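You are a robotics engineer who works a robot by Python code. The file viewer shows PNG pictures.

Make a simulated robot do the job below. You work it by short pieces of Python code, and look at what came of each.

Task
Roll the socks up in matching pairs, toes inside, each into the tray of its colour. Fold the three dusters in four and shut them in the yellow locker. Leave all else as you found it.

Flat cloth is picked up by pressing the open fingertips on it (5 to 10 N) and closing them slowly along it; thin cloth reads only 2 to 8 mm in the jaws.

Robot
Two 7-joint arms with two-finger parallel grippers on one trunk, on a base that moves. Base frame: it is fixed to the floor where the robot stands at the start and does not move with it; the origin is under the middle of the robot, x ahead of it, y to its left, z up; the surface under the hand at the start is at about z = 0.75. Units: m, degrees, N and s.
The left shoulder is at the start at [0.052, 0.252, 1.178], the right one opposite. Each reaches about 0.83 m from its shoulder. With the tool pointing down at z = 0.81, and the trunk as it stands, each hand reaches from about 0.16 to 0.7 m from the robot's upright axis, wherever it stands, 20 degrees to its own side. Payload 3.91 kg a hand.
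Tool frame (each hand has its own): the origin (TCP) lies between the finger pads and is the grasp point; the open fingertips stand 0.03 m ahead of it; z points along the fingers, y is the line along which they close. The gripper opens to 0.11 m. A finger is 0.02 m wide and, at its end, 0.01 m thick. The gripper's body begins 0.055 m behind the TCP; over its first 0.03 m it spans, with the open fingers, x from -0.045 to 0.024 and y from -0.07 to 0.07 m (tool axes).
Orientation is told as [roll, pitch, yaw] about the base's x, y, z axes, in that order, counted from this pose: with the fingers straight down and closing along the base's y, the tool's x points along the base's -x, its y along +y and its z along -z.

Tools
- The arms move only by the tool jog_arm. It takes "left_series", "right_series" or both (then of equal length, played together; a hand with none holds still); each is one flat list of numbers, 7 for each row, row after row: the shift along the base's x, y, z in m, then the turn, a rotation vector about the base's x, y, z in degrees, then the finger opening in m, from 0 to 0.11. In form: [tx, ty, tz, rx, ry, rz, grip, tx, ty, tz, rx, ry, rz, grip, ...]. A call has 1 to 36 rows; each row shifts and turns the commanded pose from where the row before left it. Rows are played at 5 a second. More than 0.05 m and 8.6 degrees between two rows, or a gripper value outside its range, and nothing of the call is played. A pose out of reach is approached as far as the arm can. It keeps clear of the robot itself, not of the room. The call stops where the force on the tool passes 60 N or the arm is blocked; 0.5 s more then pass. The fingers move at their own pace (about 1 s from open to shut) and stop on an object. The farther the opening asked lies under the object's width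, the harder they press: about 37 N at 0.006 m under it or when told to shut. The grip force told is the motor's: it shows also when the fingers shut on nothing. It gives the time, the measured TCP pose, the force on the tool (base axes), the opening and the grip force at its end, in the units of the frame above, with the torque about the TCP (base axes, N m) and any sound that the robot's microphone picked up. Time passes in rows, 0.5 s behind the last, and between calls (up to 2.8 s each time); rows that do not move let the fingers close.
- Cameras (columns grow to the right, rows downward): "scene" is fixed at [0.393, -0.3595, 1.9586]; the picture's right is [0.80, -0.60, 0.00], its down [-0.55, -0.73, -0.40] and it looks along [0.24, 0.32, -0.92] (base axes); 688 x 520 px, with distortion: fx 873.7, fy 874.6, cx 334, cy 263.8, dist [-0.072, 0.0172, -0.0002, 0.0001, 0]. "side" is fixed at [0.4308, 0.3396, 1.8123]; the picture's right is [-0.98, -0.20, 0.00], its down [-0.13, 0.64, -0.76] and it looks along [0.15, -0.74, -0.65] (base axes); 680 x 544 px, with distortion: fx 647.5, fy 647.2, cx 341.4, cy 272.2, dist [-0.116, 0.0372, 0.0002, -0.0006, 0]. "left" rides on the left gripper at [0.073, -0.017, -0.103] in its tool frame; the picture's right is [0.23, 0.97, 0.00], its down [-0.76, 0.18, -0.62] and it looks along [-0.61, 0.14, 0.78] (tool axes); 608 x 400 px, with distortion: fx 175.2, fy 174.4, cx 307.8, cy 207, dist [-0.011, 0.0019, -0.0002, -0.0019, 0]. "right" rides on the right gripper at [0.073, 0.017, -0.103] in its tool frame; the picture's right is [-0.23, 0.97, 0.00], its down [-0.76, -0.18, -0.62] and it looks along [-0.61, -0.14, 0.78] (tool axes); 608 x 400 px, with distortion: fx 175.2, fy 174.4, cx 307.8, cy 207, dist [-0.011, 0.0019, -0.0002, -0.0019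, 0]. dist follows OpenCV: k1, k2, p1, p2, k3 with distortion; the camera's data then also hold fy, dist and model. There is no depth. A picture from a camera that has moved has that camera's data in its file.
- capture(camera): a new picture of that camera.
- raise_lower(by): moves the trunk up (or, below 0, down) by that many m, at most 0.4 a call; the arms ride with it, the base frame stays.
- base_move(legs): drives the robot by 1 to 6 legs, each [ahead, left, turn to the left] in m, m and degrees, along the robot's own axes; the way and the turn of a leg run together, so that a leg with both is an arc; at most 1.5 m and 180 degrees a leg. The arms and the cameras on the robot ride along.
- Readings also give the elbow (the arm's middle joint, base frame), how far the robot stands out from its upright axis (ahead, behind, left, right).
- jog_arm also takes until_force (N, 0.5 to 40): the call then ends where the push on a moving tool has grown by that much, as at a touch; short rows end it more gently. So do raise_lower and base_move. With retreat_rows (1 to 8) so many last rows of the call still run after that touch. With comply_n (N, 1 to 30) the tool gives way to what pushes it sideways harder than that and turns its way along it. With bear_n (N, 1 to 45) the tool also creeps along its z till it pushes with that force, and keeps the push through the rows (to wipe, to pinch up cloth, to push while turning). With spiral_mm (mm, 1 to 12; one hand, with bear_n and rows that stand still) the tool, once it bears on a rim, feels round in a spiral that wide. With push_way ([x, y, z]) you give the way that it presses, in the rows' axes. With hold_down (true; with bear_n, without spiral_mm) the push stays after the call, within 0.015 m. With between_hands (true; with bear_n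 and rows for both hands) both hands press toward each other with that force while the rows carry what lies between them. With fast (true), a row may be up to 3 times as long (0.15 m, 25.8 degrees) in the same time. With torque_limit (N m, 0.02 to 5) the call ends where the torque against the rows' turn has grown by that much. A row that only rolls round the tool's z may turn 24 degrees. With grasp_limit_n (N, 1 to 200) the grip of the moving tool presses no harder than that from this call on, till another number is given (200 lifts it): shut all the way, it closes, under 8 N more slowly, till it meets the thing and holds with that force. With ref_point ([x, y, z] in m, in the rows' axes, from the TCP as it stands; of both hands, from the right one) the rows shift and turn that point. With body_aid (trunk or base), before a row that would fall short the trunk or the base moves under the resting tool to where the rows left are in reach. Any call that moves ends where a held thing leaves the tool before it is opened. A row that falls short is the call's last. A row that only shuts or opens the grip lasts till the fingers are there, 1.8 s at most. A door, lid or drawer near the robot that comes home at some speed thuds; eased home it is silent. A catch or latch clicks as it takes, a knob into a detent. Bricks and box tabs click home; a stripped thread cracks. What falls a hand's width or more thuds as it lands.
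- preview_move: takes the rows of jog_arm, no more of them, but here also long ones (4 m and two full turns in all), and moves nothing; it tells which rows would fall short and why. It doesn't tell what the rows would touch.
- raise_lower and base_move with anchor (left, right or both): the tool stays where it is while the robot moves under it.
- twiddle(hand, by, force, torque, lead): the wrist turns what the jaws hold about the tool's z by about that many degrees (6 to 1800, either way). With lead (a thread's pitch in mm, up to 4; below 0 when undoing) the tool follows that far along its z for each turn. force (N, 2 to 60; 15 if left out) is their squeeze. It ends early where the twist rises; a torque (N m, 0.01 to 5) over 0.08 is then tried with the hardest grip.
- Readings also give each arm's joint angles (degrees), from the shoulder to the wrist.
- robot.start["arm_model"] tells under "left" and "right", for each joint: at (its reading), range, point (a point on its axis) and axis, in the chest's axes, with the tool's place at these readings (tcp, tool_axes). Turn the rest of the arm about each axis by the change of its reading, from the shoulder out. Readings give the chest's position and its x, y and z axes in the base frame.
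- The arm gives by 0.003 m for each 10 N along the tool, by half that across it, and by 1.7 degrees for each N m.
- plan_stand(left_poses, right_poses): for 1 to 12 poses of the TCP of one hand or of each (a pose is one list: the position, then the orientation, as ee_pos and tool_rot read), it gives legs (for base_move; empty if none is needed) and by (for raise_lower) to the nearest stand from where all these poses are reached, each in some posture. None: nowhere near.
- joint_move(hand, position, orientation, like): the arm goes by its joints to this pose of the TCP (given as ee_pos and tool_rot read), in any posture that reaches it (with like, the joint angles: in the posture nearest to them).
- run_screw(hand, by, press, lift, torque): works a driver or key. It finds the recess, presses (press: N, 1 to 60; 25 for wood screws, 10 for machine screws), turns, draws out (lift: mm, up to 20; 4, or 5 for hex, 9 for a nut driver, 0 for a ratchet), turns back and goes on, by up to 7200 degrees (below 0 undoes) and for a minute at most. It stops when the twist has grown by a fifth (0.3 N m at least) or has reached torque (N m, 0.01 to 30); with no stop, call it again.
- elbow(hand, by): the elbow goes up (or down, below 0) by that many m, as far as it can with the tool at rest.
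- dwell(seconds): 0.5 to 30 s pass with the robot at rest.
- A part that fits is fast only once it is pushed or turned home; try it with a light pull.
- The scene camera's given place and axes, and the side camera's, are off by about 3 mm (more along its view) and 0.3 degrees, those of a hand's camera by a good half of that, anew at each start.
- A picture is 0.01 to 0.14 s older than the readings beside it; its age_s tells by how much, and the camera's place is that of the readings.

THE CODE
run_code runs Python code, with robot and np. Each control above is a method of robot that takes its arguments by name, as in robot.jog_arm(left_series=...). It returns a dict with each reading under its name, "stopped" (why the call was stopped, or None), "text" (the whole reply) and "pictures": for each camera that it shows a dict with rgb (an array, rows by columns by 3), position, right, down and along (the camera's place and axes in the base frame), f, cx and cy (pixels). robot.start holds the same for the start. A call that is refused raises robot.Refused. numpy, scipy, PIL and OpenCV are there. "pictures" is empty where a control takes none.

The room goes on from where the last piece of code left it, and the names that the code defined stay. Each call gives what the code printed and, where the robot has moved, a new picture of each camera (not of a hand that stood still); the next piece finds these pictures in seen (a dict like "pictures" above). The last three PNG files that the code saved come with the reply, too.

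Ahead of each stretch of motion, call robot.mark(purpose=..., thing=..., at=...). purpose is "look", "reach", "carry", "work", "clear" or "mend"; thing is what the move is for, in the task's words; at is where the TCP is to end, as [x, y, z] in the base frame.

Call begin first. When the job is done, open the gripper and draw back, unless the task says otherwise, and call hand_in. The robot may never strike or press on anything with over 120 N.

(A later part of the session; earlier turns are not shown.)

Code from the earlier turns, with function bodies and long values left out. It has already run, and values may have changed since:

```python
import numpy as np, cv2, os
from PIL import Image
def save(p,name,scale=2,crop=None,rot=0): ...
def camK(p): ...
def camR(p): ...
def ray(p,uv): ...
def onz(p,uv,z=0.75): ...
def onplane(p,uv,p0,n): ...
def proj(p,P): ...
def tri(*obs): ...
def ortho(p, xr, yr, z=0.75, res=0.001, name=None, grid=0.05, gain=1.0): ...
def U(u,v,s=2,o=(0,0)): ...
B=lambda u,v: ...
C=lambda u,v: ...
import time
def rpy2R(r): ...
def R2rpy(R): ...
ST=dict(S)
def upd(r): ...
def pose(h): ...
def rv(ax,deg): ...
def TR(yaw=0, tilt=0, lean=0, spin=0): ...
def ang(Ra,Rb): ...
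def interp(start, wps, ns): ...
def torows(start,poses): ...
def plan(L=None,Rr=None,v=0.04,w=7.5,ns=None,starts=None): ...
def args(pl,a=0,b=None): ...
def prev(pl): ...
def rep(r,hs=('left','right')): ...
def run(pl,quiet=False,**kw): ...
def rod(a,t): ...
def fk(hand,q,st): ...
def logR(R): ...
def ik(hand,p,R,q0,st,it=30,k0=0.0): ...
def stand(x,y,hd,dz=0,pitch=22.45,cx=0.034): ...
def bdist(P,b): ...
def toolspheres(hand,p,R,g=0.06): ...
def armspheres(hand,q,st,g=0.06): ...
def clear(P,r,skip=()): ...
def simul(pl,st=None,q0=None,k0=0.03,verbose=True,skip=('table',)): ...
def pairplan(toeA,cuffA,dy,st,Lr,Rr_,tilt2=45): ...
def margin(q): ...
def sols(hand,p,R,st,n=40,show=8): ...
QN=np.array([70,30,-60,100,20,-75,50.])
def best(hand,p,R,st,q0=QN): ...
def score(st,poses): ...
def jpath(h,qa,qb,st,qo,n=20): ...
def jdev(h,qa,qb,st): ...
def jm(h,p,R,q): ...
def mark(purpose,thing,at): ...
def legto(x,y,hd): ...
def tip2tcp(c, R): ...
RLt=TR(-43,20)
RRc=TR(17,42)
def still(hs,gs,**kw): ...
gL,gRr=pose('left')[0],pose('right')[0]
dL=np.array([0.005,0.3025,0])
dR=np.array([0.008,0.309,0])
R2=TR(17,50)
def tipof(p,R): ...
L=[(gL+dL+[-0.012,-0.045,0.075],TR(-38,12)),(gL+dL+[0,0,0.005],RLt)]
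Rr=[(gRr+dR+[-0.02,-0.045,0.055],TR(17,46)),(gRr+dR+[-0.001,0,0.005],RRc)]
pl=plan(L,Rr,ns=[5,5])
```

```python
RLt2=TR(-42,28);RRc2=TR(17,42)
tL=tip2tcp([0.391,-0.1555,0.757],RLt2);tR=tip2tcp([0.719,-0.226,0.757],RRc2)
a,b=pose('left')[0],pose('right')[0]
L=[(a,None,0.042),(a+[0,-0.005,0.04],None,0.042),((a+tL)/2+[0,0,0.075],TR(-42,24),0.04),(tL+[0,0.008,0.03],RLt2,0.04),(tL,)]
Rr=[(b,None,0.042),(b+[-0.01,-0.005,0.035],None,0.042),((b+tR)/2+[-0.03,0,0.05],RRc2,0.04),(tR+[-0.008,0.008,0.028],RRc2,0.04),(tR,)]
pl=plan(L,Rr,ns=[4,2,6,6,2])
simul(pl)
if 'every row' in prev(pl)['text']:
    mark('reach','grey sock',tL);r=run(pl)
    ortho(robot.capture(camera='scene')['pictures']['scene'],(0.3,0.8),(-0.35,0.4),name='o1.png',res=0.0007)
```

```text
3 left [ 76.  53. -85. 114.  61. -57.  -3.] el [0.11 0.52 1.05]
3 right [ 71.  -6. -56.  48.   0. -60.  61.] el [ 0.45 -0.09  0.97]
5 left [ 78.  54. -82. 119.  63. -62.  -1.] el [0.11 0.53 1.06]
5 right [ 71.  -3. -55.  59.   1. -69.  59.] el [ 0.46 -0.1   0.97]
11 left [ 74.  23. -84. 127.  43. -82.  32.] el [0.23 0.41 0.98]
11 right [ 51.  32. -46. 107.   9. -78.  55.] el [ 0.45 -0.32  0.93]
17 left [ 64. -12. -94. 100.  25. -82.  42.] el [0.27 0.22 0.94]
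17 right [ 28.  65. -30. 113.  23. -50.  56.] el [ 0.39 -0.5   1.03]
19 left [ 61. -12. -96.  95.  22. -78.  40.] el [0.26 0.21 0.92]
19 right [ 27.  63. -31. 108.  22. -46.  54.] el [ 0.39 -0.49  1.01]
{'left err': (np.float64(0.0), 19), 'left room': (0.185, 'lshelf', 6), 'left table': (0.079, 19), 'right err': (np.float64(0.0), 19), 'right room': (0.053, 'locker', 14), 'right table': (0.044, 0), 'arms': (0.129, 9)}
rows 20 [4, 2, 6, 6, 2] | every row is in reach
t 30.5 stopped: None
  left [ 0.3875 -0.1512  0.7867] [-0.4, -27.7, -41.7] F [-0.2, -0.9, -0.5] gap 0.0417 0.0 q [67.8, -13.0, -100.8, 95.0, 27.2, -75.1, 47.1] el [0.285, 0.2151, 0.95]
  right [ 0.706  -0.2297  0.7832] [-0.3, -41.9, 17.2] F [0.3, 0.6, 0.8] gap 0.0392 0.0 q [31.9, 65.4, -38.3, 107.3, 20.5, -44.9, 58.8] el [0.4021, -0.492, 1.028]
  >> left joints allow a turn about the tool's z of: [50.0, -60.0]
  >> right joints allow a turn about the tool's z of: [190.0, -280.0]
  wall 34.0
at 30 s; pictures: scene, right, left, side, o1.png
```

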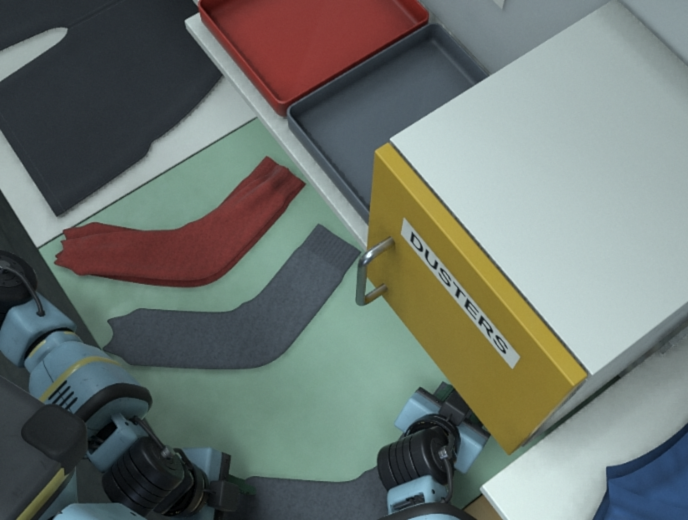

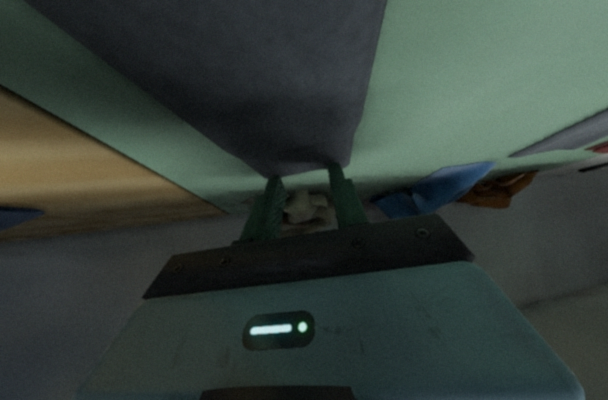

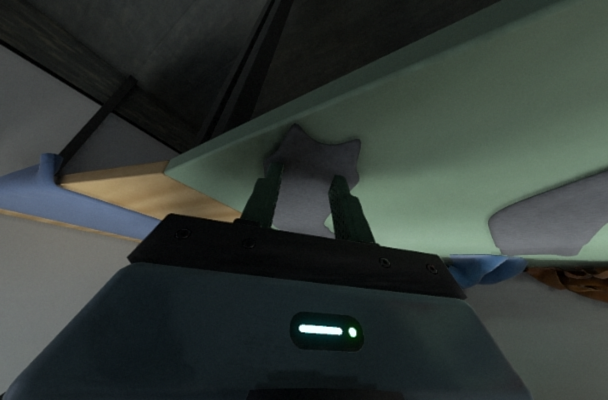

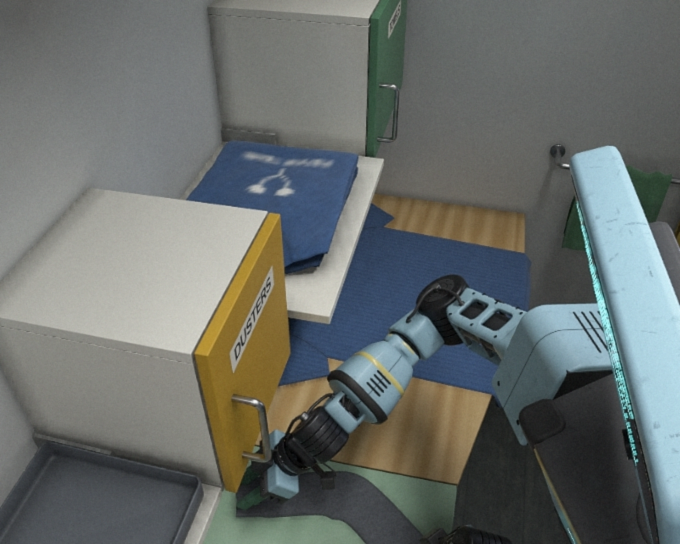

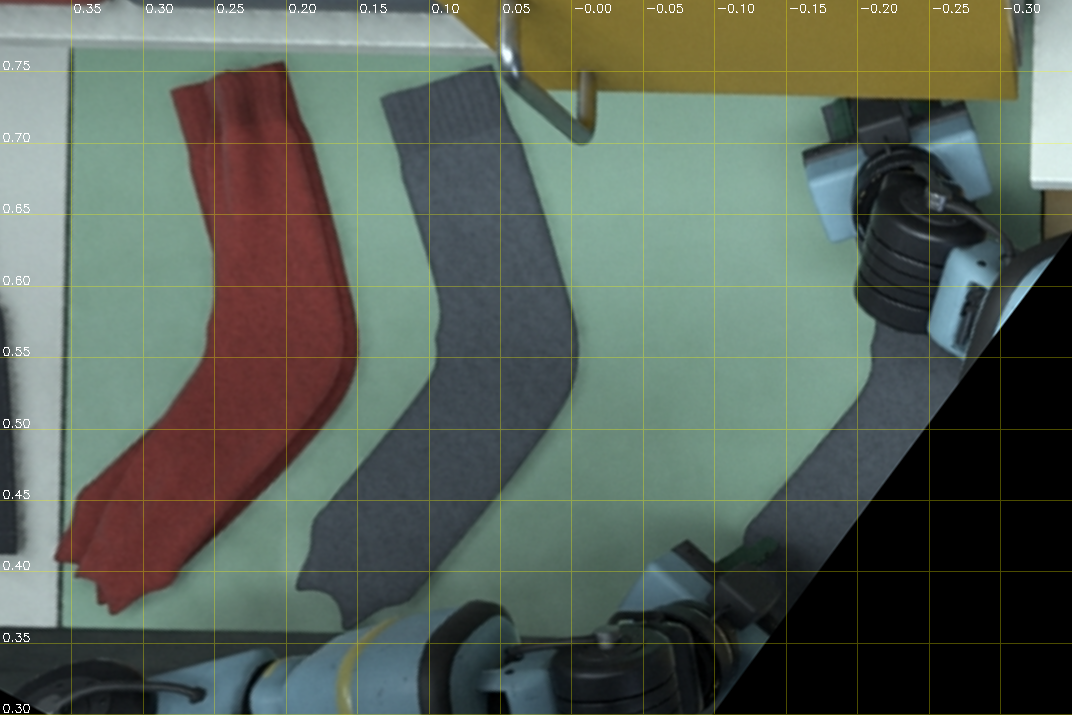

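```python
mark('reach','grey sock',tL-[0,0,0.006])
r=still(('left','right'),[0.04]*5+[0.033,0.026,0.019,0.012,0.005,0,0,0],bear_n=7,push_way=[0,0,-1])
gL,gRr=pose('left')[0],pose('right')[0]
dL=np.array([0.0045,0.302,0]);dR=np.array([0.0065,0.309,0])
L=[(gL+[-0.018,0.02,0.08],TR(-37,22),0.0),(gL+[-0.035,0.09,0.16],TR(-30,14)),(gL+[-0.023,0.185,0.165],TR(-30,8)),(gL+dL+[-0.012,-0.038,0.075],TR(-36,18)),(gL+dL+[0,0,0.006],TR(-41,28))]
Rr=[(gRr+[-0.035,0.02,0.055],TR(17,46),0.0),(gRr+[-0.06,0.09,0.105],R2),(gRr+[-0.05,0.19,0.105],R2),(gRr+dR+[-0.02,-0.038,0.055],TR(17,46)),(gRr+dR+[-0.001,0,0.006],RRc)]
pl=plan(L,Rr,ns=[4,4,4,5,5])
simul(pl)
print([round(float(np.linalg.norm(tipof(*a[:2])-tipof(*b[:2]))),3) for a,b in zip(pl['poses']['left'],pl['poses']['right'])],np.linalg.norm(tipof(*pose('left'))-tipof(*pose('right'))))
if min(ST['left_finger_gap'],ST['right_finger_gap'])>0.0015 and 'every row' in prev(pl)['text']:
    mark('carry','grey sock',L[-1][0]);r=run(pl)
```

```text
t 36.9 stopped: None
  left [ 0.3863 -0.1517  0.7802] [-0.1, -28.3, -42.2] F [0.1, -1.3, 6.7] gap 0.0028 37.1 q [66.9, -12.7, -101.3, 94.3, 25.9, -74.0, 46.6] el [0.2809, 0.2149, 0.946]
  right [ 0.7071 -0.2296  0.7766] [0.0, -42.1, 17.1] F [-0.9, 0.2, 8.5] gap 0.0031 37.0 q [31.5, 64.5, -38.2, 105.9, 19.9, -43.7, 58.5] el [0.3999, -0.4902, 1.023]
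  >> left joints allow a turn about the tool's z of: [50.0, -60.0]
  >> right joints allow a turn about the tool's z of: [190.0, -290.0]
3 left [ 68. -14. -92. 105.  32. -95.  50.] el [0.29 0.21 0.96]
3 right [ 26.  69. -33. 120.  14. -52.  66.] el [ 0.39 -0.51  1.04]
7 left [  80.  -11.  -84.  118.   52. -109.   63.] el [0.33 0.25 1.01]
7 right [ 32.  59. -34. 130.   9. -69.  64.] el [ 0.4  -0.47  1.  ]
11 left [  93.    5.  -85.  125.   68. -100.   62.] el [0.33 0.35 1.07]
11 right [ 44.  39. -41. 122.   3. -80.  57.] el [ 0.43 -0.37  0.93]
16 left [ 87.  26. -95. 128.  49. -79.  44.] el [0.25 0.44 1.04]
16 right [ 52.  24. -45. 100.   1. -75.  54.] el [ 0.44 -0.28  0.92]
21 left [ 75.  37. -94. 122.  37. -59.  28.] el [0.17 0.47 1.  ]
21 right [ 55.  16. -46.  83.   1. -69.  52.] el [ 0.44 -0.23  0.91]
{'left err': (np.float64(0.0), 21), 'left room': (0.222, 'handle', 5), 'left table': (0.078, 21), 'right err': (np.float64(0.0), 21), 'right room': (0.045, 'locker', 11), 'right table': (0.044, 21), 'arms': (0.096, 11)}
[0.331, 0.327, 0.324, 0.322, 0.321, 0.32, 0.32, 0.321, 0.322, 0.321, 0.321, 0.322, 0.322, 0.324, 0.327, 0.331, 0.333, 0.334, 0.334, 0.335, 0.335, 0.334] 0.33481333073022296
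rows 22 [4, 4, 4, 5, 5] | every row is in reach
t 41.8 stopped: None
  left [0.3905 0.1499 0.784 ] [-0.1, -28.0, -40.6] F [-0.8, -1.0, 3.9] gap 0.0028 37.0 q [78.6, 36.9, -98.8, 122.1, 36.8, -56.6, 31.8] el [0.1848, 0.4759, 1.017]
  right [0.7112 0.0794 0.781 ] [0.1, -42.2, 16.8] F [0.3, 0.1, 4.6] gap 0.0031 37.0 q [56.8, 17.6, -50.1, 83.3, 2.7, -68.3, 55.8] el [0.454, -0.2348, 0.9218]
  >> left joints allow a turn about the tool's z of: [260.0, -210.0]
  >> right joints allow a turn about the tool's z of: [140.0, -300.0]
  wall 73.8
at 42 s; pictures: scene, right, left, side
```

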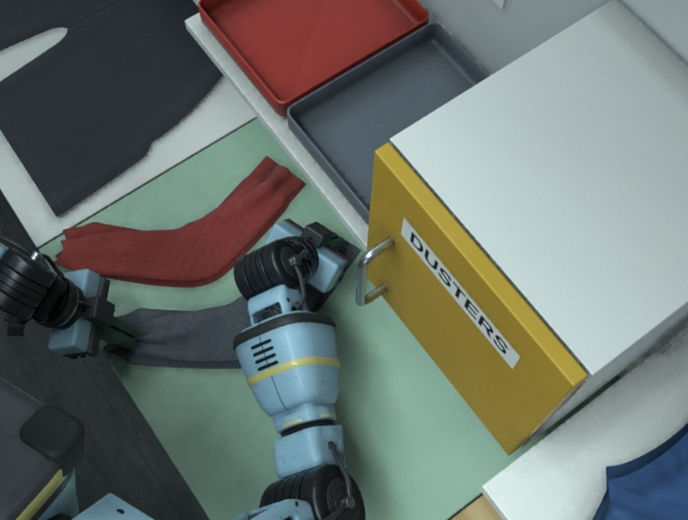

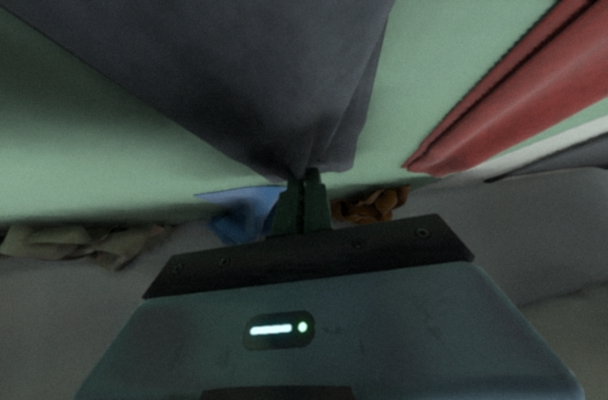

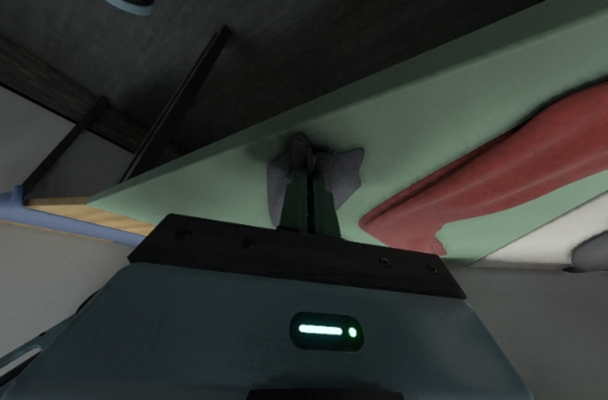

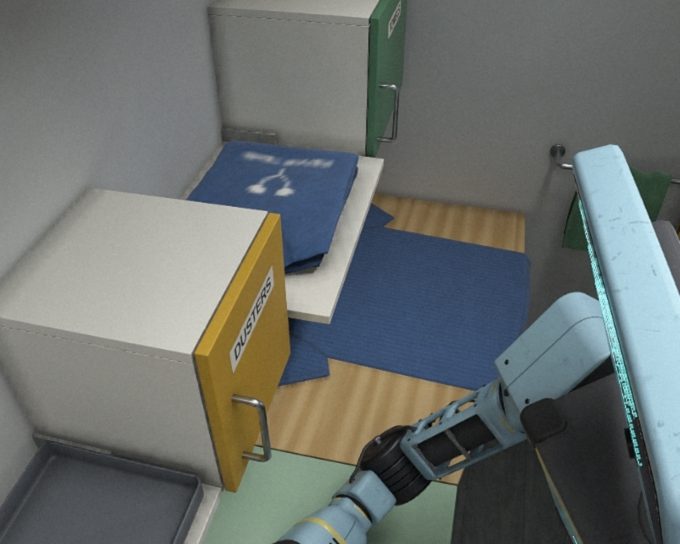

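```python
def pose(h):
    p=np.array(ST[h+'_ee_pos'],float);F=np.array(ST[h+'_contact_force'])
    if F[2]>2.5: p=p-[0,0,0.00028*F[2]]
    return p,rpy2R(ST[h+'_tool_rot'])
def chk(h,p,R,q0=None,st=None):
    st=st or ST
    q,e=best(h,p,R,st,QN if q0 is None else q0);print(h,np.round(p,3),q.round(),'m',round(margin(q)),'e',round(e,4),'el',fk(h,q,st)[2][3].round(2),clear(*armspheres(h,q,st),('table',)));return q
for yaw,tilt in[(-100,40),(-90,35),(-80,35)]:
    for p in([0.54,0.25,0.83],[0.5,0.3,0.84]): chk('left',p,TR(yaw,tilt))
for c,yaw in[([0.39,0.152],47),([0.45,0.1],47),([0.5,0.06],60),([0.52,0.05],80),([0.52,0.05],100),([0.4,0.31],50),([0.5,0.22],70),([0.5,0.2],100)]:
    for tilt in(0,15):
      for ln in(-30,60):
        R=TR(yaw,tilt,ln);chk('right',np.r_[c,0.765]-0.025*R[:,2],R)
```

```text
left [0.54 0.25 0.83] [ 81.  21. -68.  62. 100. -83. -91.] m 32 e 0.0 el [0.26 0.42 1.02] (0.009, 'lshelf')
left [0.5  0.3  0.84] [ 80.  31. -67.  71. 103. -85. -91.] m 30 e 0.0 el [0.22 0.46 1.03] (0.045, 'lshelf')
left [0.54 0.25 0.83] [ 80.  25. -69.  72.  95. -76. -76.] m 39 e 0.0 el [0.24 0.43 1.02] (0.026, 'lshelf')
left [0.5  0.3  0.84] [ 79.  35. -68.  80.  97. -77. -78.] m 38 e 0.0 el [0.2  0.47 1.03] (0.065, 'lshelf')
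left [0.54 0.25 0.83] [ 79.  28. -69.  78.  92. -70. -65.] m 45 e 0.0 el [0.23 0.45 1.02] (0.045, 'lshelf')
left [0.5  0.3  0.84] [ 77.  38. -67.  85.  95. -71. -67.] m 44 e 0.0 el [0.18 0.48 1.03] (0.084, 'lshelf')
right [0.381 0.161 0.787] [  87.  -13. -107.   82.   60. -106.   78.] m 9 e 0.0 el [ 0.46 -0.03  1.03] (0.111, 'handle')
right [0.406 0.137 0.778] [ 50.  21. -57.  90.  92. -66.  14.] m 44 e 0.0 el [ 0.43 -0.27  0.9 ] (0.156, 'locker')
right [0.377 0.156 0.786] [  81.  -10. -106.   91.   41. -111.   86.] m 4 e 0.0 el [ 0.46 -0.06  1.  ] (0.116, 'handle')
right [0.404 0.135 0.777] [ 49.  26. -60.  95.  91. -55.   2.] m 49 e 0.0 el [ 0.43 -0.29  0.91] (0.165, 'locker')
right [0.441 0.109 0.787] [  89.   -1. -107.   91.   58. -105.   75.] m 10 e 0.0 el [ 0.5  -0.09  1.04] (0.052, 'handle')
right [0.466 0.085 0.778] [ 52.  27. -53.  86.  99. -71.   6.] m 44 e 0.0 el [ 0.44 -0.3   0.92] (0.119, 'locker')
right [0.437 0.104 0.786] [  79.    4. -101.  100.   35. -111.   79.] m 4 e 0.0 el [ 0.49 -0.13  0.99] (0.086, 'handle')
right [0.464 0.083 0.777] [ 49.  31. -54.  91. 100. -61.  -7.] m 53 e 0.0 el [ 0.44 -0.32  0.92] (0.13, 'locker')
right [0.489 0.066 0.787] [  81.   13.  -97.  101.   40. -108.   54.] m 7 e 0.0 el [ 0.52 -0.17  1.  ] (0.072, 'handle')
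right [0.519 0.049 0.778] [ 62.  26. -56.  69. 106. -88. -11.] m 27 e 0.0 el [ 0.48 -0.27  0.95] (0.087, 'shelf')
right [0.486 0.061 0.786] [  63.   18.  -83.  110.   12. -109.   47.] m 6 e 0.0 el [ 0.47 -0.22  0.93] (0.147, 'locker')
right [0.517 0.046 0.777] [ 58.  30. -54.  75. 108. -80. -23.] m 35 e 0.0 el [ 0.47 -0.3   0.94] (0.097, 'locker')
right [0.508 0.052 0.787] [  73.   21.  -90.  109.   25. -104.   29.] m 11 e 0.0 el [ 0.5  -0.23  0.98] (0.094, 'locker')
right [0.541 0.046 0.778] [  74.   15.  -68.   46.  108. -103.  -31.] m 12 e 0.0 el [ 0.51 -0.19  0.98] (0.057, 'locker')
right [0.507 0.047 0.786] [ 61.  28. -80. 116.  10. -95.  27.] m 20 e 0.0 el [ 0.47 -0.28  0.94] (0.136, 'rshelf')
right [0.541 0.043 0.777] [ 70.  20. -64.  53. 110. -98. -41.] m 17 e 0.0 el [ 0.5  -0.22  0.97] (0.066, 'locker')
right [0.508 0.048 0.787] [ 70.  27. -88. 115.  19. -95.   9.] m 20 e 0.0 el [ 0.5  -0.26  0.97] (0.102, 'locker')
right [0.541 0.054 0.778] [  83.   -5.  -83.   11.  104. -114.  -59.] m 1 e 0.0145 el [ 0.48 -0.07  1.02] (0.054, 'shelf')
right [0.509 0.042 0.786] [ 61.  35. -80. 120.  13. -81.  10.] m 24 e 0.0 el [ 0.48 -0.32  0.96] (0.118, 'rshelf')
right [0.542 0.051 0.777] [  79.    5.  -75.   29.  106. -112.  -62.] m 3 e 0.0 el [ 0.5  -0.13  1.  ] (0.051, 'locker')
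right [0.39  0.318 0.787] [  77.  -22.  -90.   45.   36. -108.   52.] m 1 e 0.2066 el [ 0.4  -0.01  1.01] (0.179, 'handle')
right [0.417 0.296 0.778] [ 64.  -8. -56.  48.  91. -69.   2.] m 15 e 0.0 el [ 0.42 -0.08  0.95] (0.147, 'shelf')
right [0.387 0.314 0.786] [  71.  -22.  -89.   44.   20. -100.   58.] m 1 e 0.2109 el [ 0.39 -0.01  0.98] (0.198, 'handle')
right [0.415 0.294 0.777] [ 60.  -3. -59.  59.  91. -60.  -7.] m 20 e 0.0 el [ 0.42 -0.12  0.93] (0.163, 'shelf')
right [0.488 0.224 0.787] [  76.  -12.  -86.   66.   28. -101.   30.] m 11 e 0.0 el [ 0.44 -0.05  0.99] (0.138, 'handle')
right [0.52  0.213 0.778] [ 77.  -8. -55.  23.  96. -96. -26.] m 15 e 0.0276 el [ 0.47 -0.07  1.  ] (0.07, 'shelf')
right [0.486 0.219 0.786] [ 69.  -5. -82.  80.  13. -97.  36.] m 18 e 0.0 el [ 0.44 -0.09  0.96] (0.148, 'handle')
right [0.519 0.21  0.777] [ 79. -12. -51.  11.  96. -91. -46.] m 9 e 0.0018 el [ 0.46 -0.05  1.02] (0.072, 'shelf')
right [0.488 0.198 0.787] [ 75.   1. -89.  88.  23. -94.   9.] m 21 e 0.0 el [ 0.47 -0.12  0.98] (0.107, 'handle')
right [0.521 0.204 0.778] [  82.  -10.  -66.   23.   93. -112.  -40.] m 3 e 0.0907 el [ 0.47 -0.05  1.03] (0.047, 'shelf')
right [0.489 0.192 0.786] [ 69.   9. -84.  97.  15. -83.  12.] m 32 e 0.0 el [ 0.47 -0.17  0.95] (0.133, 'handle')
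right [0.522 0.201 0.777] [  80.   -6.  -67.   29.  101. -106.  -50.] m 9 e 0.0772 el [ 0.47 -0.07  1.01] (0.056, 'shelf')
at 42 s; pictures: none, as the robot has not moved
```

```python
a,b=pose('left')[0],pose('right')[0]
dG=np.array([0.755,-0.656,0]);nG=np.array([0.381,0.163,0.75])
Rp=TR(49,0,0)
L=[(a+[0,0,0.002],None,0.042),(a+[0,0.003,0.045],None,0.042),([0.45,0.26,0.87],TR(-62,32),0.06),([0.5,0.32,0.85],TR(-85,35),0.11),([0.5,0.32,0.85],)]
Rr=[(b+[0,0,0.002],None,0.042),(b+[-0.008,0,0.035],None,0.042),([0.6,0.08,0.85],TR(28,28),0.04),([0.46,0.11,0.85],TR(42,8),0.04),(nG+0.018*dG+[0,0,0.065],Rp,0.04)]
pl=plan(L,Rr,ns=[4,2,4,4,3])
simul(pl)
if 'every row' in prev(pl)['text']:
    mark('reach','grey socks',Rr[-1][0]);r=run(pl)
    ortho(r['pictures']['scene'],(0.3,0.8),(-0.15,0.4),name='o1.png',res=0.0007)
    ortho(r['pictures']['right'],(0.3,0.6),(-0.05,0.3),z=0.755,name='o2.png',res=0.0004,gain=1.4)
```

```text
3 left [ 75.  37. -94. 122.  37. -59.  29.] el [0.17 0.47 1.  ]
3 right [ 56.  17. -49.  83.   2. -68.  55.] el [ 0.45 -0.23  0.92]
5 left [ 77.  39. -90. 128.  42. -64.  28.] el [0.18 0.48 1.02]
5 right [ 56.  18. -47.  90.   3. -74.  53.] el [ 0.45 -0.24  0.92]
9 left [ 88.  49. -86. 111.  84. -54. -28.] el [0.15 0.52 1.08]
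9 right [ 55.  19. -48. 107.  18. -94.  46.] el [ 0.45 -0.25  0.92]
13 left [ 86.  39. -78.  81. 105. -70. -76.] el [0.19 0.49 1.06]
13 right [  59.   11.  -59.  111.   34. -112.   51.] el [ 0.45 -0.19  0.92]
16 left [ 83.  39. -74.  81. 103. -72. -75.] el [0.19 0.49 1.05]
16 right [  63.    4.  -71.  100.   42. -108.   54.] el [ 0.44 -0.14  0.93]
{'left err': (np.float64(0.0), 16), 'left room': (0.074, 'lshelf', 13), 'left table': (0.074, 0), 'right err': (np.float64(0.0), 16), 'right room': (0.055, 'shelf', 7), 'right table': (0.041, 0), 'arms': (0.101, 16)}
rows 17 [4, 2, 4, 4, 3] | every row is in reach
t 52.6 stopped: None
  left [0.5003 0.3207 0.8493] [0.0, -34.8, -85.2] F [-0.6, 1.1, -1.1] gap 0.11 0.1 q [92.6, 40.0, -89.0, 81.3, 111.6, -65.0, -77.9] el [0.202, 0.5, 1.085]
  right [0.3939 0.1515 0.8141] [-0.1, 0.6, 49.0] F [0.3, 0.2, 0.0] gap 0.042 0.0 q [70.4, 5.3, -77.9, 100.1, 49.5, -102.5, 60.0] el [0.472, -0.1422, 0.9581]
  >> left joints allow a turn about the tool's z of: [90.0, -270.0]
  >> right joints allow a turn about the tool's z of: [130.0, -250.0]
  wall 157.0
Traceback (most recent call last):
  File "code25", line 11, in <module>
    ortho(r['pictures']['scene'],(0.3,0.8),(-0.15,0.4),name='o1.png',res=0.0007)
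          ~~~~~~~~~~~~~^^^^^^^^^
KeyError: 'scene'
at 53 s; pictures: scene, right, left, side
```

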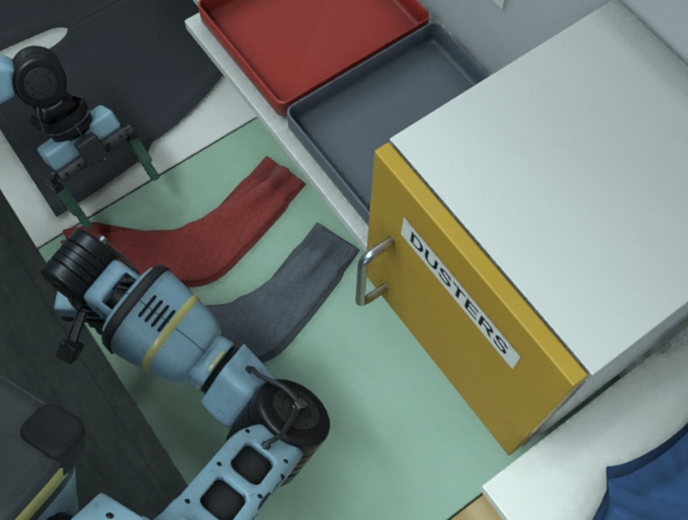

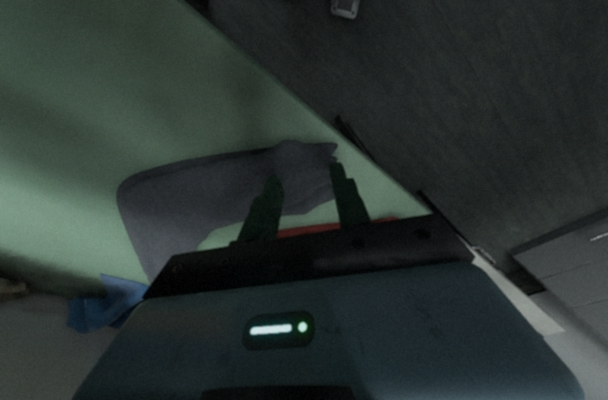

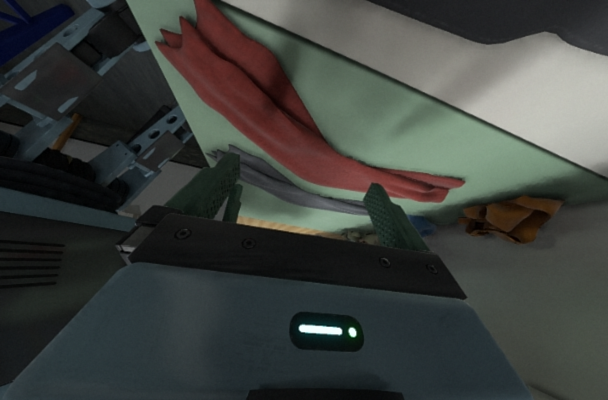

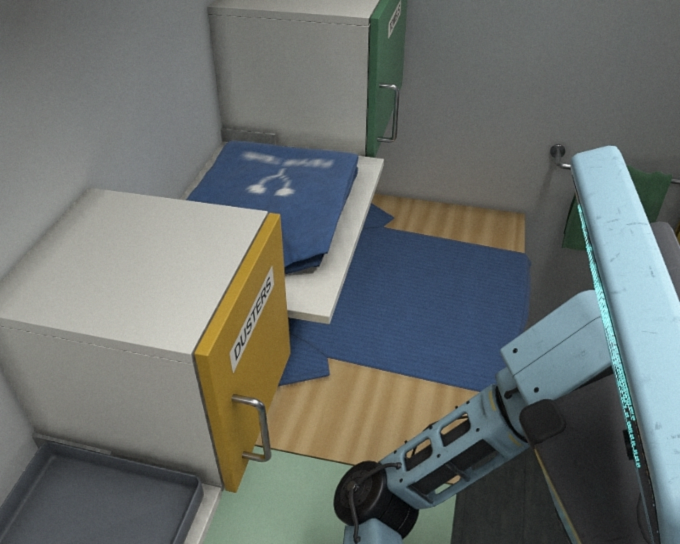

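```python
def cap(c): return robot.capture(camera=c)['pictures'][c]
def view(p,target,span=0.3,size=(800,600),name=None,gain=1.4,up=(0,0,1),marks=()):
    o=np.array(p['position']);a=np.array(target,float)-o;D=np.linalg.norm(a);a/=D
    rgt=np.cross(a,up);rgt/=np.linalg.norm(rgt);dn=np.cross(a,rgt);f=size[0]*D/span
    u,v=np.meshgrid(np.arange(size[0])-size[0]/2,np.arange(size[1])-size[1]/2)
    P=o+a+u.reshape(-1,1)/f*rgt+v.reshape(-1,1)/f*dn
    uv=np.nan_to_num(proj(p,P),nan=-10).astype(np.float32)
    im=cv2.remap(np.ascontiguousarray(p['rgb']),uv[:,0].reshape(u.shape),uv[:,1].reshape(u.shape),cv2.INTER_CUBIC)
    im=(255*(im/255.)**(1/gain)).astype(np.uint8)
    V=dict(position=o,right=rgt,down=dn,along=a,f=f,cx=size[0]/2,cy=size[1]/2,rgb=im)
    for m in marks:
        c=proj(V,m)
        if np.all(np.isfinite(c)): cv2.drawMarker(im,(int(c[0]),int(c[1])),(255,255,0),cv2.MARKER_CROSS,9,1)
    if name: Image.fromarray(im).save(name)
    return V
def avg(c,n=4):
    ps=[cap(c) for i in range(n)];p=dict(ps[-1]);p['rgb']=np.mean([q['rgb'] for q in ps],0).round().astype(np.uint8);return p
t0=time.time();pr=avg('right');print(time.time()-t0)
ortho(pr,(0.3,0.6),(-0.05,0.3),z=0.756,name='o2.png',res=0.0004,gain=1.6)
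view(seen['left'],[0.45,0.12,0.76],0.45,name='a.png')
```

```text
1.816544771194458
at 53 s; pictures: o2.png, a.png
```

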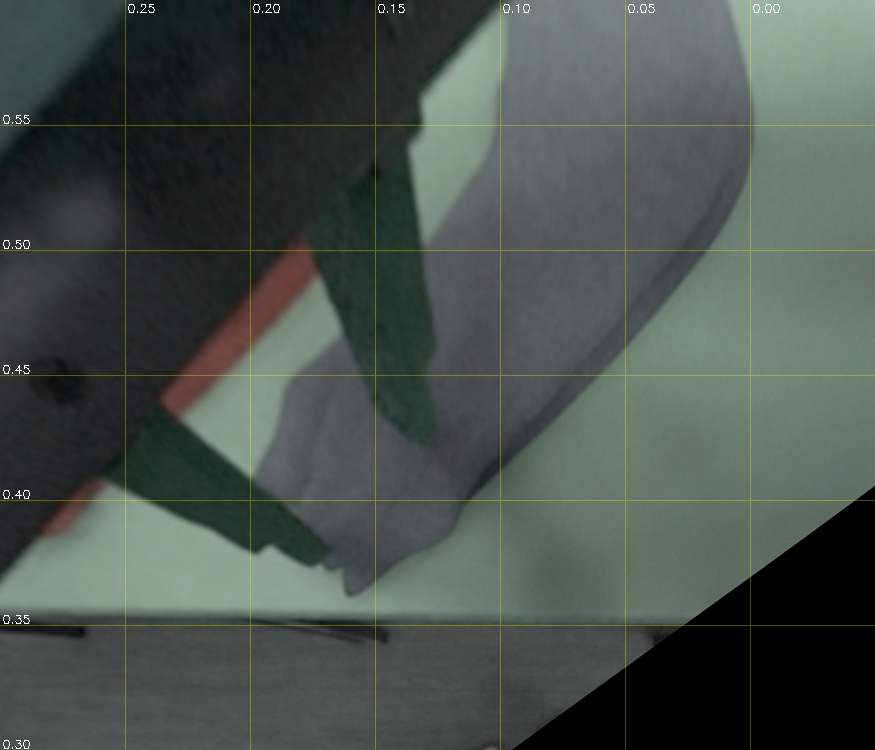

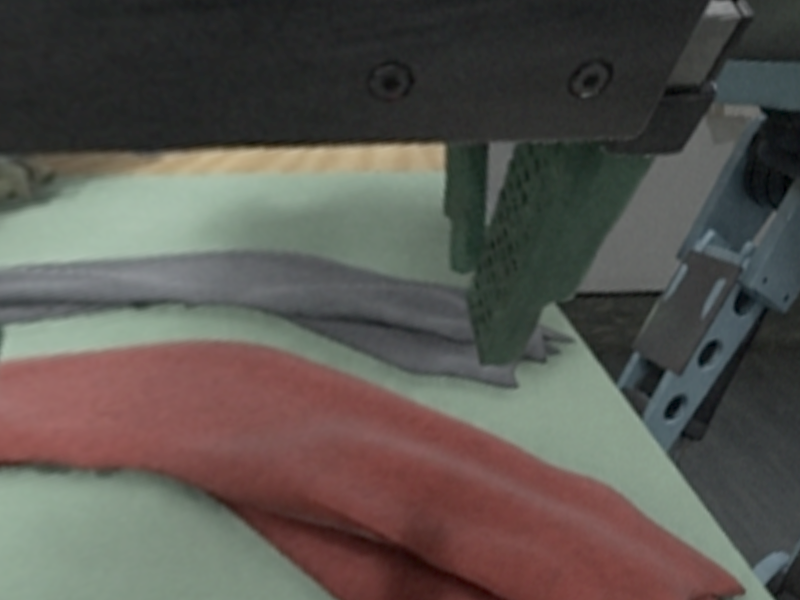

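```python
c=np.array([0.413,0.143,0.75]);Rp=TR(47,0,0)
pl=plan(L=[([0.5,0.31,0.84],TR(-95,48),0.11)],Rr=[(c+[0,0,0.038],Rp,0.046)],ns=[3])
simul(pl)
mark('reach','grey socks',c+[0,0,0.03]);r=run(pl)
r=still(('right',),[0.046]*5+[0.038,0.03,0.022,0.014,0.006,0,0,0],bear_n=7)
def look(t,span=0.3):
    view(avg('left',3),t,span,name='a.png');view(avg('right',3),t,span*0.8,name='b.png',gain=1.7)
look([0.44,0.12,0.77])
```

```text
2 left [ 84.  34. -78.  68. 120. -78. -96.] el [0.21 0.47 1.05]
2 right [ 72.   8. -81.  98.  50. -96.  60.] el [ 0.48 -0.16  0.96]
{'left err': (np.float64(0.0), 2), 'left room': (0.058, 'lshelf', 2), 'left table': (0.088, 2), 'right err': (np.float64(0.0), 2), 'right room': (0.115, 'handle', 2), 'right table': (0.093, 2), 'arms': (0.096, 2)}
t 53.7 stopped: None
  left [0.4997 0.3096 0.8409] [0.3, -48.1, -95.1] F [-0.7, 1.9, -1.1] gap 0.11 0.0 q [86.8, 34.8, -83.0, 68.1, 123.0, -75.5, -97.5] el [0.217, 0.4781, 1.055]
  right [0.4145 0.1422 0.7885] [0.1, 0.1, 46.9] F [0.3, 0.3, 0.0] gap 0.0448 0.0 q [68.9, 8.1, -77.9, 97.9, 47.6, -98.6, 58.1] el [0.473, -0.1599, 0.9521]
  >> left joints allow a turn about the tool's z of: [80.0, -290.0]
  >> right joints allow a turn about the tool's z of: [140.0, -250.0]
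  wall 9.3
t 62.2 stopped: None
  right [0.414  0.1436 0.7846] [0.1, -0.1, 47.0] F [0.3, -0.6, 7.0] gap 0.0059 11.7 q [68.5, 8.0, -78.1, 97.4, 47.0, -98.1, 57.8] el [0.4711, -0.159, 0.9511]
  >> right joints allow a turn about the tool's z of: [150.0, -250.0]
at 62 s; pictures: scene, right, left, side, a.png, b.png
```

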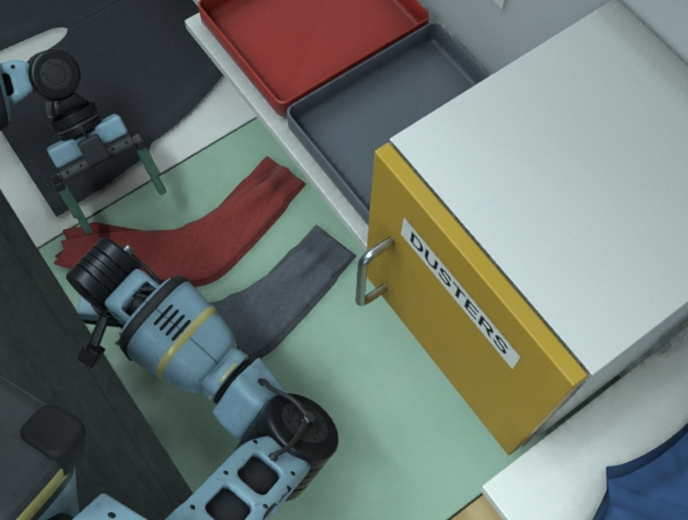

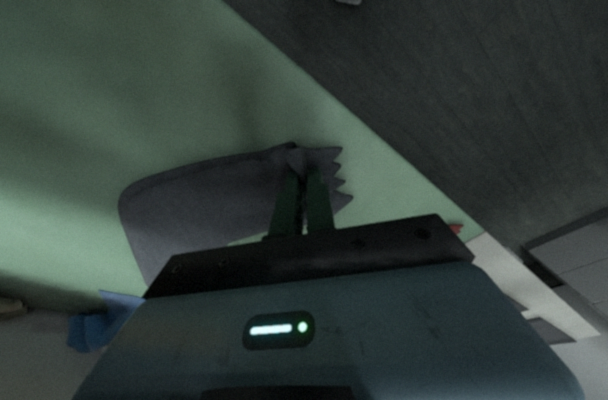

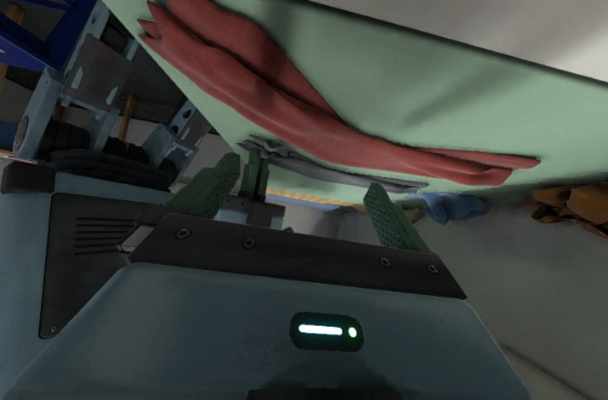

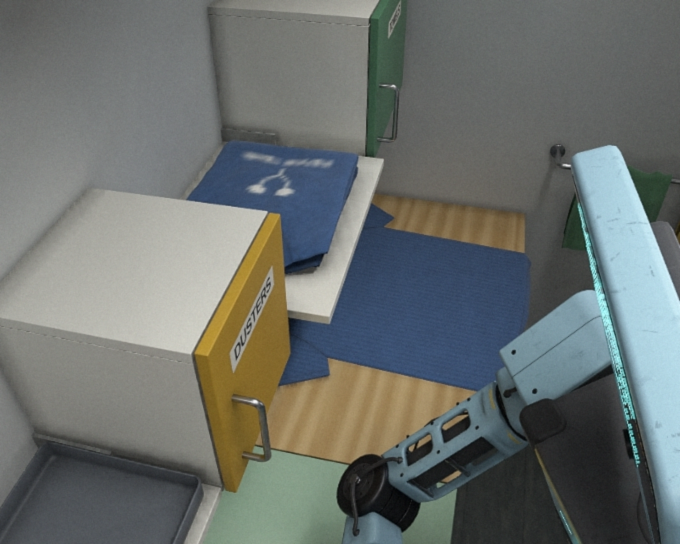

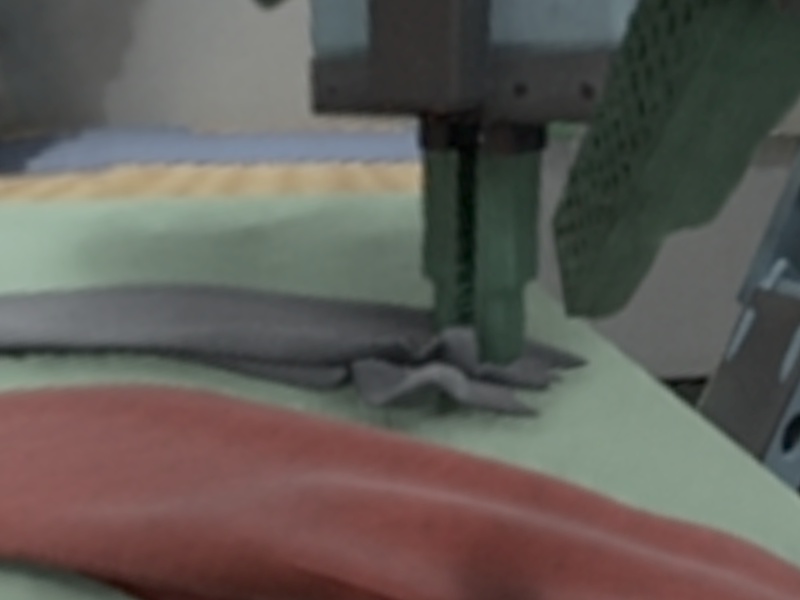

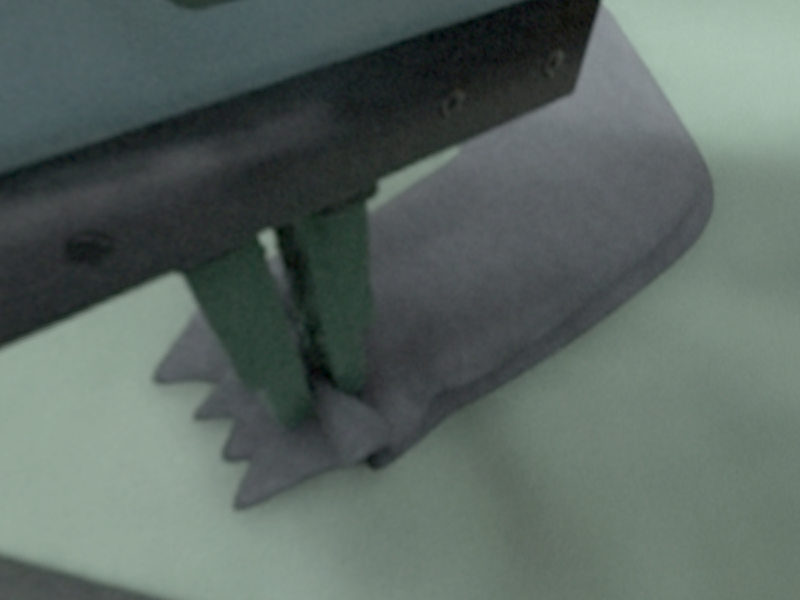

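```python
def tp(c,yaw,s,z,lean,g,tilt=0,side=0,depth=0.03):
    d=np.array([np.cos(np.radians(yaw-90)),np.sin(np.radians(yaw-90)),0]);n=np.array([-d[1],d[0],0]);R=TR(yaw,tilt,lean)
    return (np.array([c[0],c[1],z])+s*d+side*n-depth*R[:,2],R,g)
W=[tp(c,47,0.008,0.785,12,0),tp(c,47,0.04,0.80,35,0),tp(c,47,0.075,0.782,58,0)]
pl=plan(Rr=W,ns=[3,3,4]);simul(pl)
mark('work','grey socks',W[-1][0]);r=run(pl)
look([0.46,0.1,0.775],0.25)
```

```text
2 right [ 69.  15. -73. 103.  57. -92.  55.] el [ 0.49 -0.2   0.96]
5 right [ 63.  27. -62. 103.  76. -77.  37.] el [ 0.48 -0.27  0.95]
9 right [ 54.  30. -52.  88. 100. -74.   8.] el [ 0.46 -0.3   0.93]
{'right err': (np.float64(0.0), 9), 'right room': (0.069, 'locker', 7), 'right table': (0.022, 9), 'arms': (0.099, 0)}
t 64.7 stopped: None
  right [0.487  0.0732 0.7965] [58.4, -0.3, 46.8] F [1.9, 0.0, 1.3] gap 0.0042 37.4 q [50.9, 27.7, -46.6, 87.8, 96.3, -77.0, 7.9] el [0.4438, -0.3001, 0.9199]
  >> right joints allow a turn about the tool's z of: [160.0, -180.0]
  wall 57.2
at 65 s; pictures: scene, right, side, a.png, b.png
```

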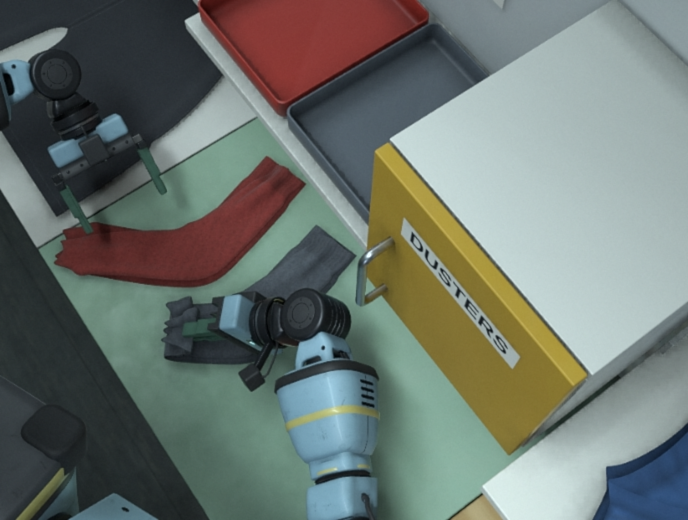

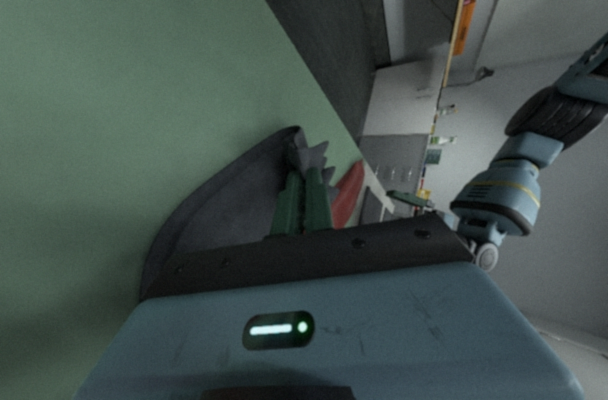

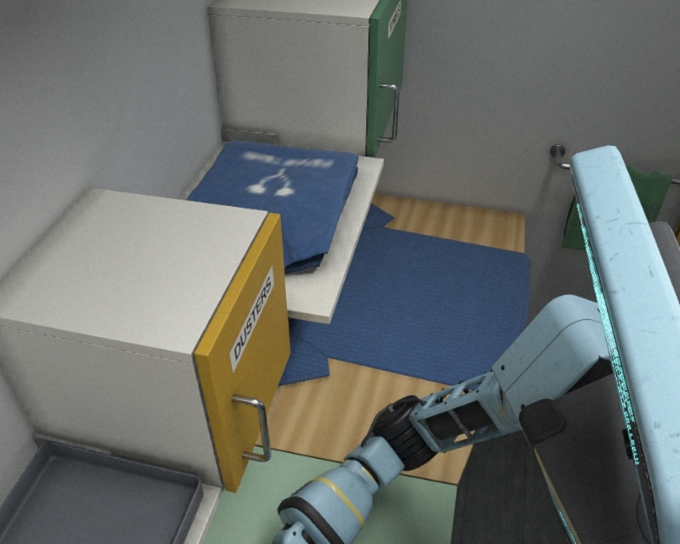

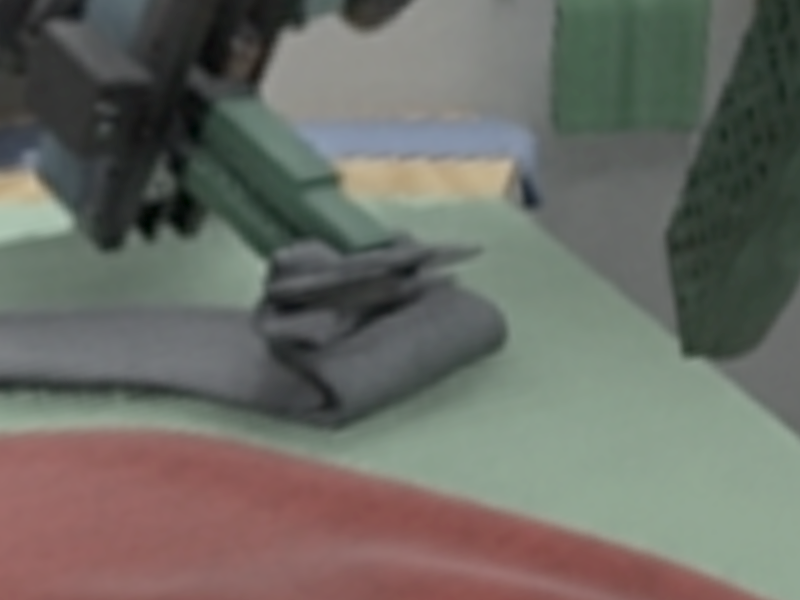

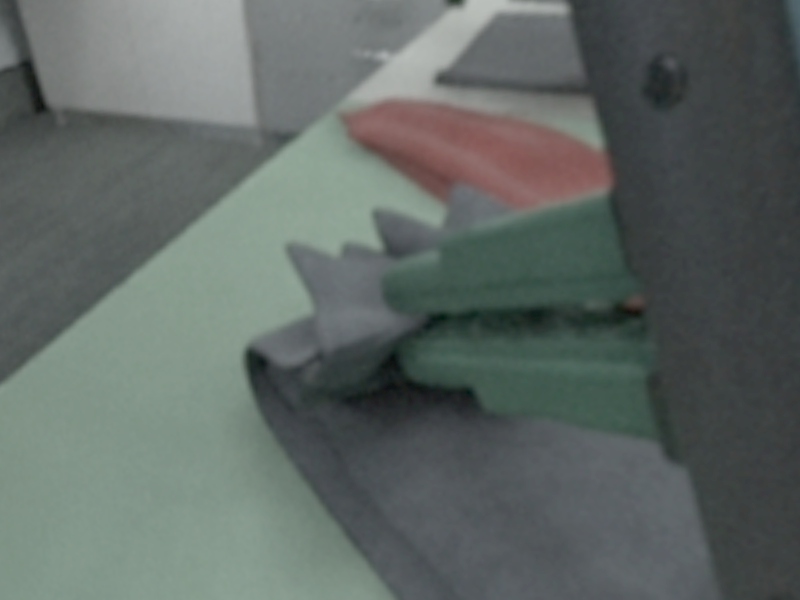

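```python
W=[tp(c,47,0.084,0.777,58,0),tp(c,47,0.084,0.779,58,0.022),tp(c,47,0.108,0.79,50,0.028),tp(c,47,0.085,0.815,20,0.05),tp(c,47,0.065,0.815,0,0.06)]
pl=plan(Rr=W,ns=[1,3,2,4,3]);simul(pl)
mark('work','grey socks',W[-1][0]);r=run(pl)
look([0.46,0.1,0.765],0.25)
```

```text
0 right [ 51.  28. -47.  86.  97. -78.   7.] el [ 0.45 -0.3   0.92]
3 right [ 52.  28. -47.  87.  97. -78.   7.] el [ 0.45 -0.3   0.92]
5 right [ 55.  32. -49.  92.  92. -79.  13.] el [ 0.46 -0.31  0.94]
9 right [ 69.  28. -64. 107.  69. -88.  44.] el [ 0.5  -0.27  0.98]
12 right [  78.   18.  -77.  107.   59. -100.   59.] el [ 0.52 -0.2   1.  ]
{'right err': (np.float64(0.0), 12), 'right room': (0.042, 'locker', 7), 'right table': (0.017, 0), 'arms': (0.146, 12)}
t 68.3 stopped: None
  right [0.4608 0.0983 0.8462] [-0.3, 0.3, 46.7] F [0.5, -0.2, -0.2] gap 0.0596 0.0 q [75.2, 17.1, -74.0, 106.9, 56.6, -102.8, 57.6] el [0.511, -0.2, 0.9869]
  >> right joints allow a turn about the tool's z of: [120.0, -240.0]
  wall 54.5
at 68 s; pictures: scene, right, side, a.png, b.png
```

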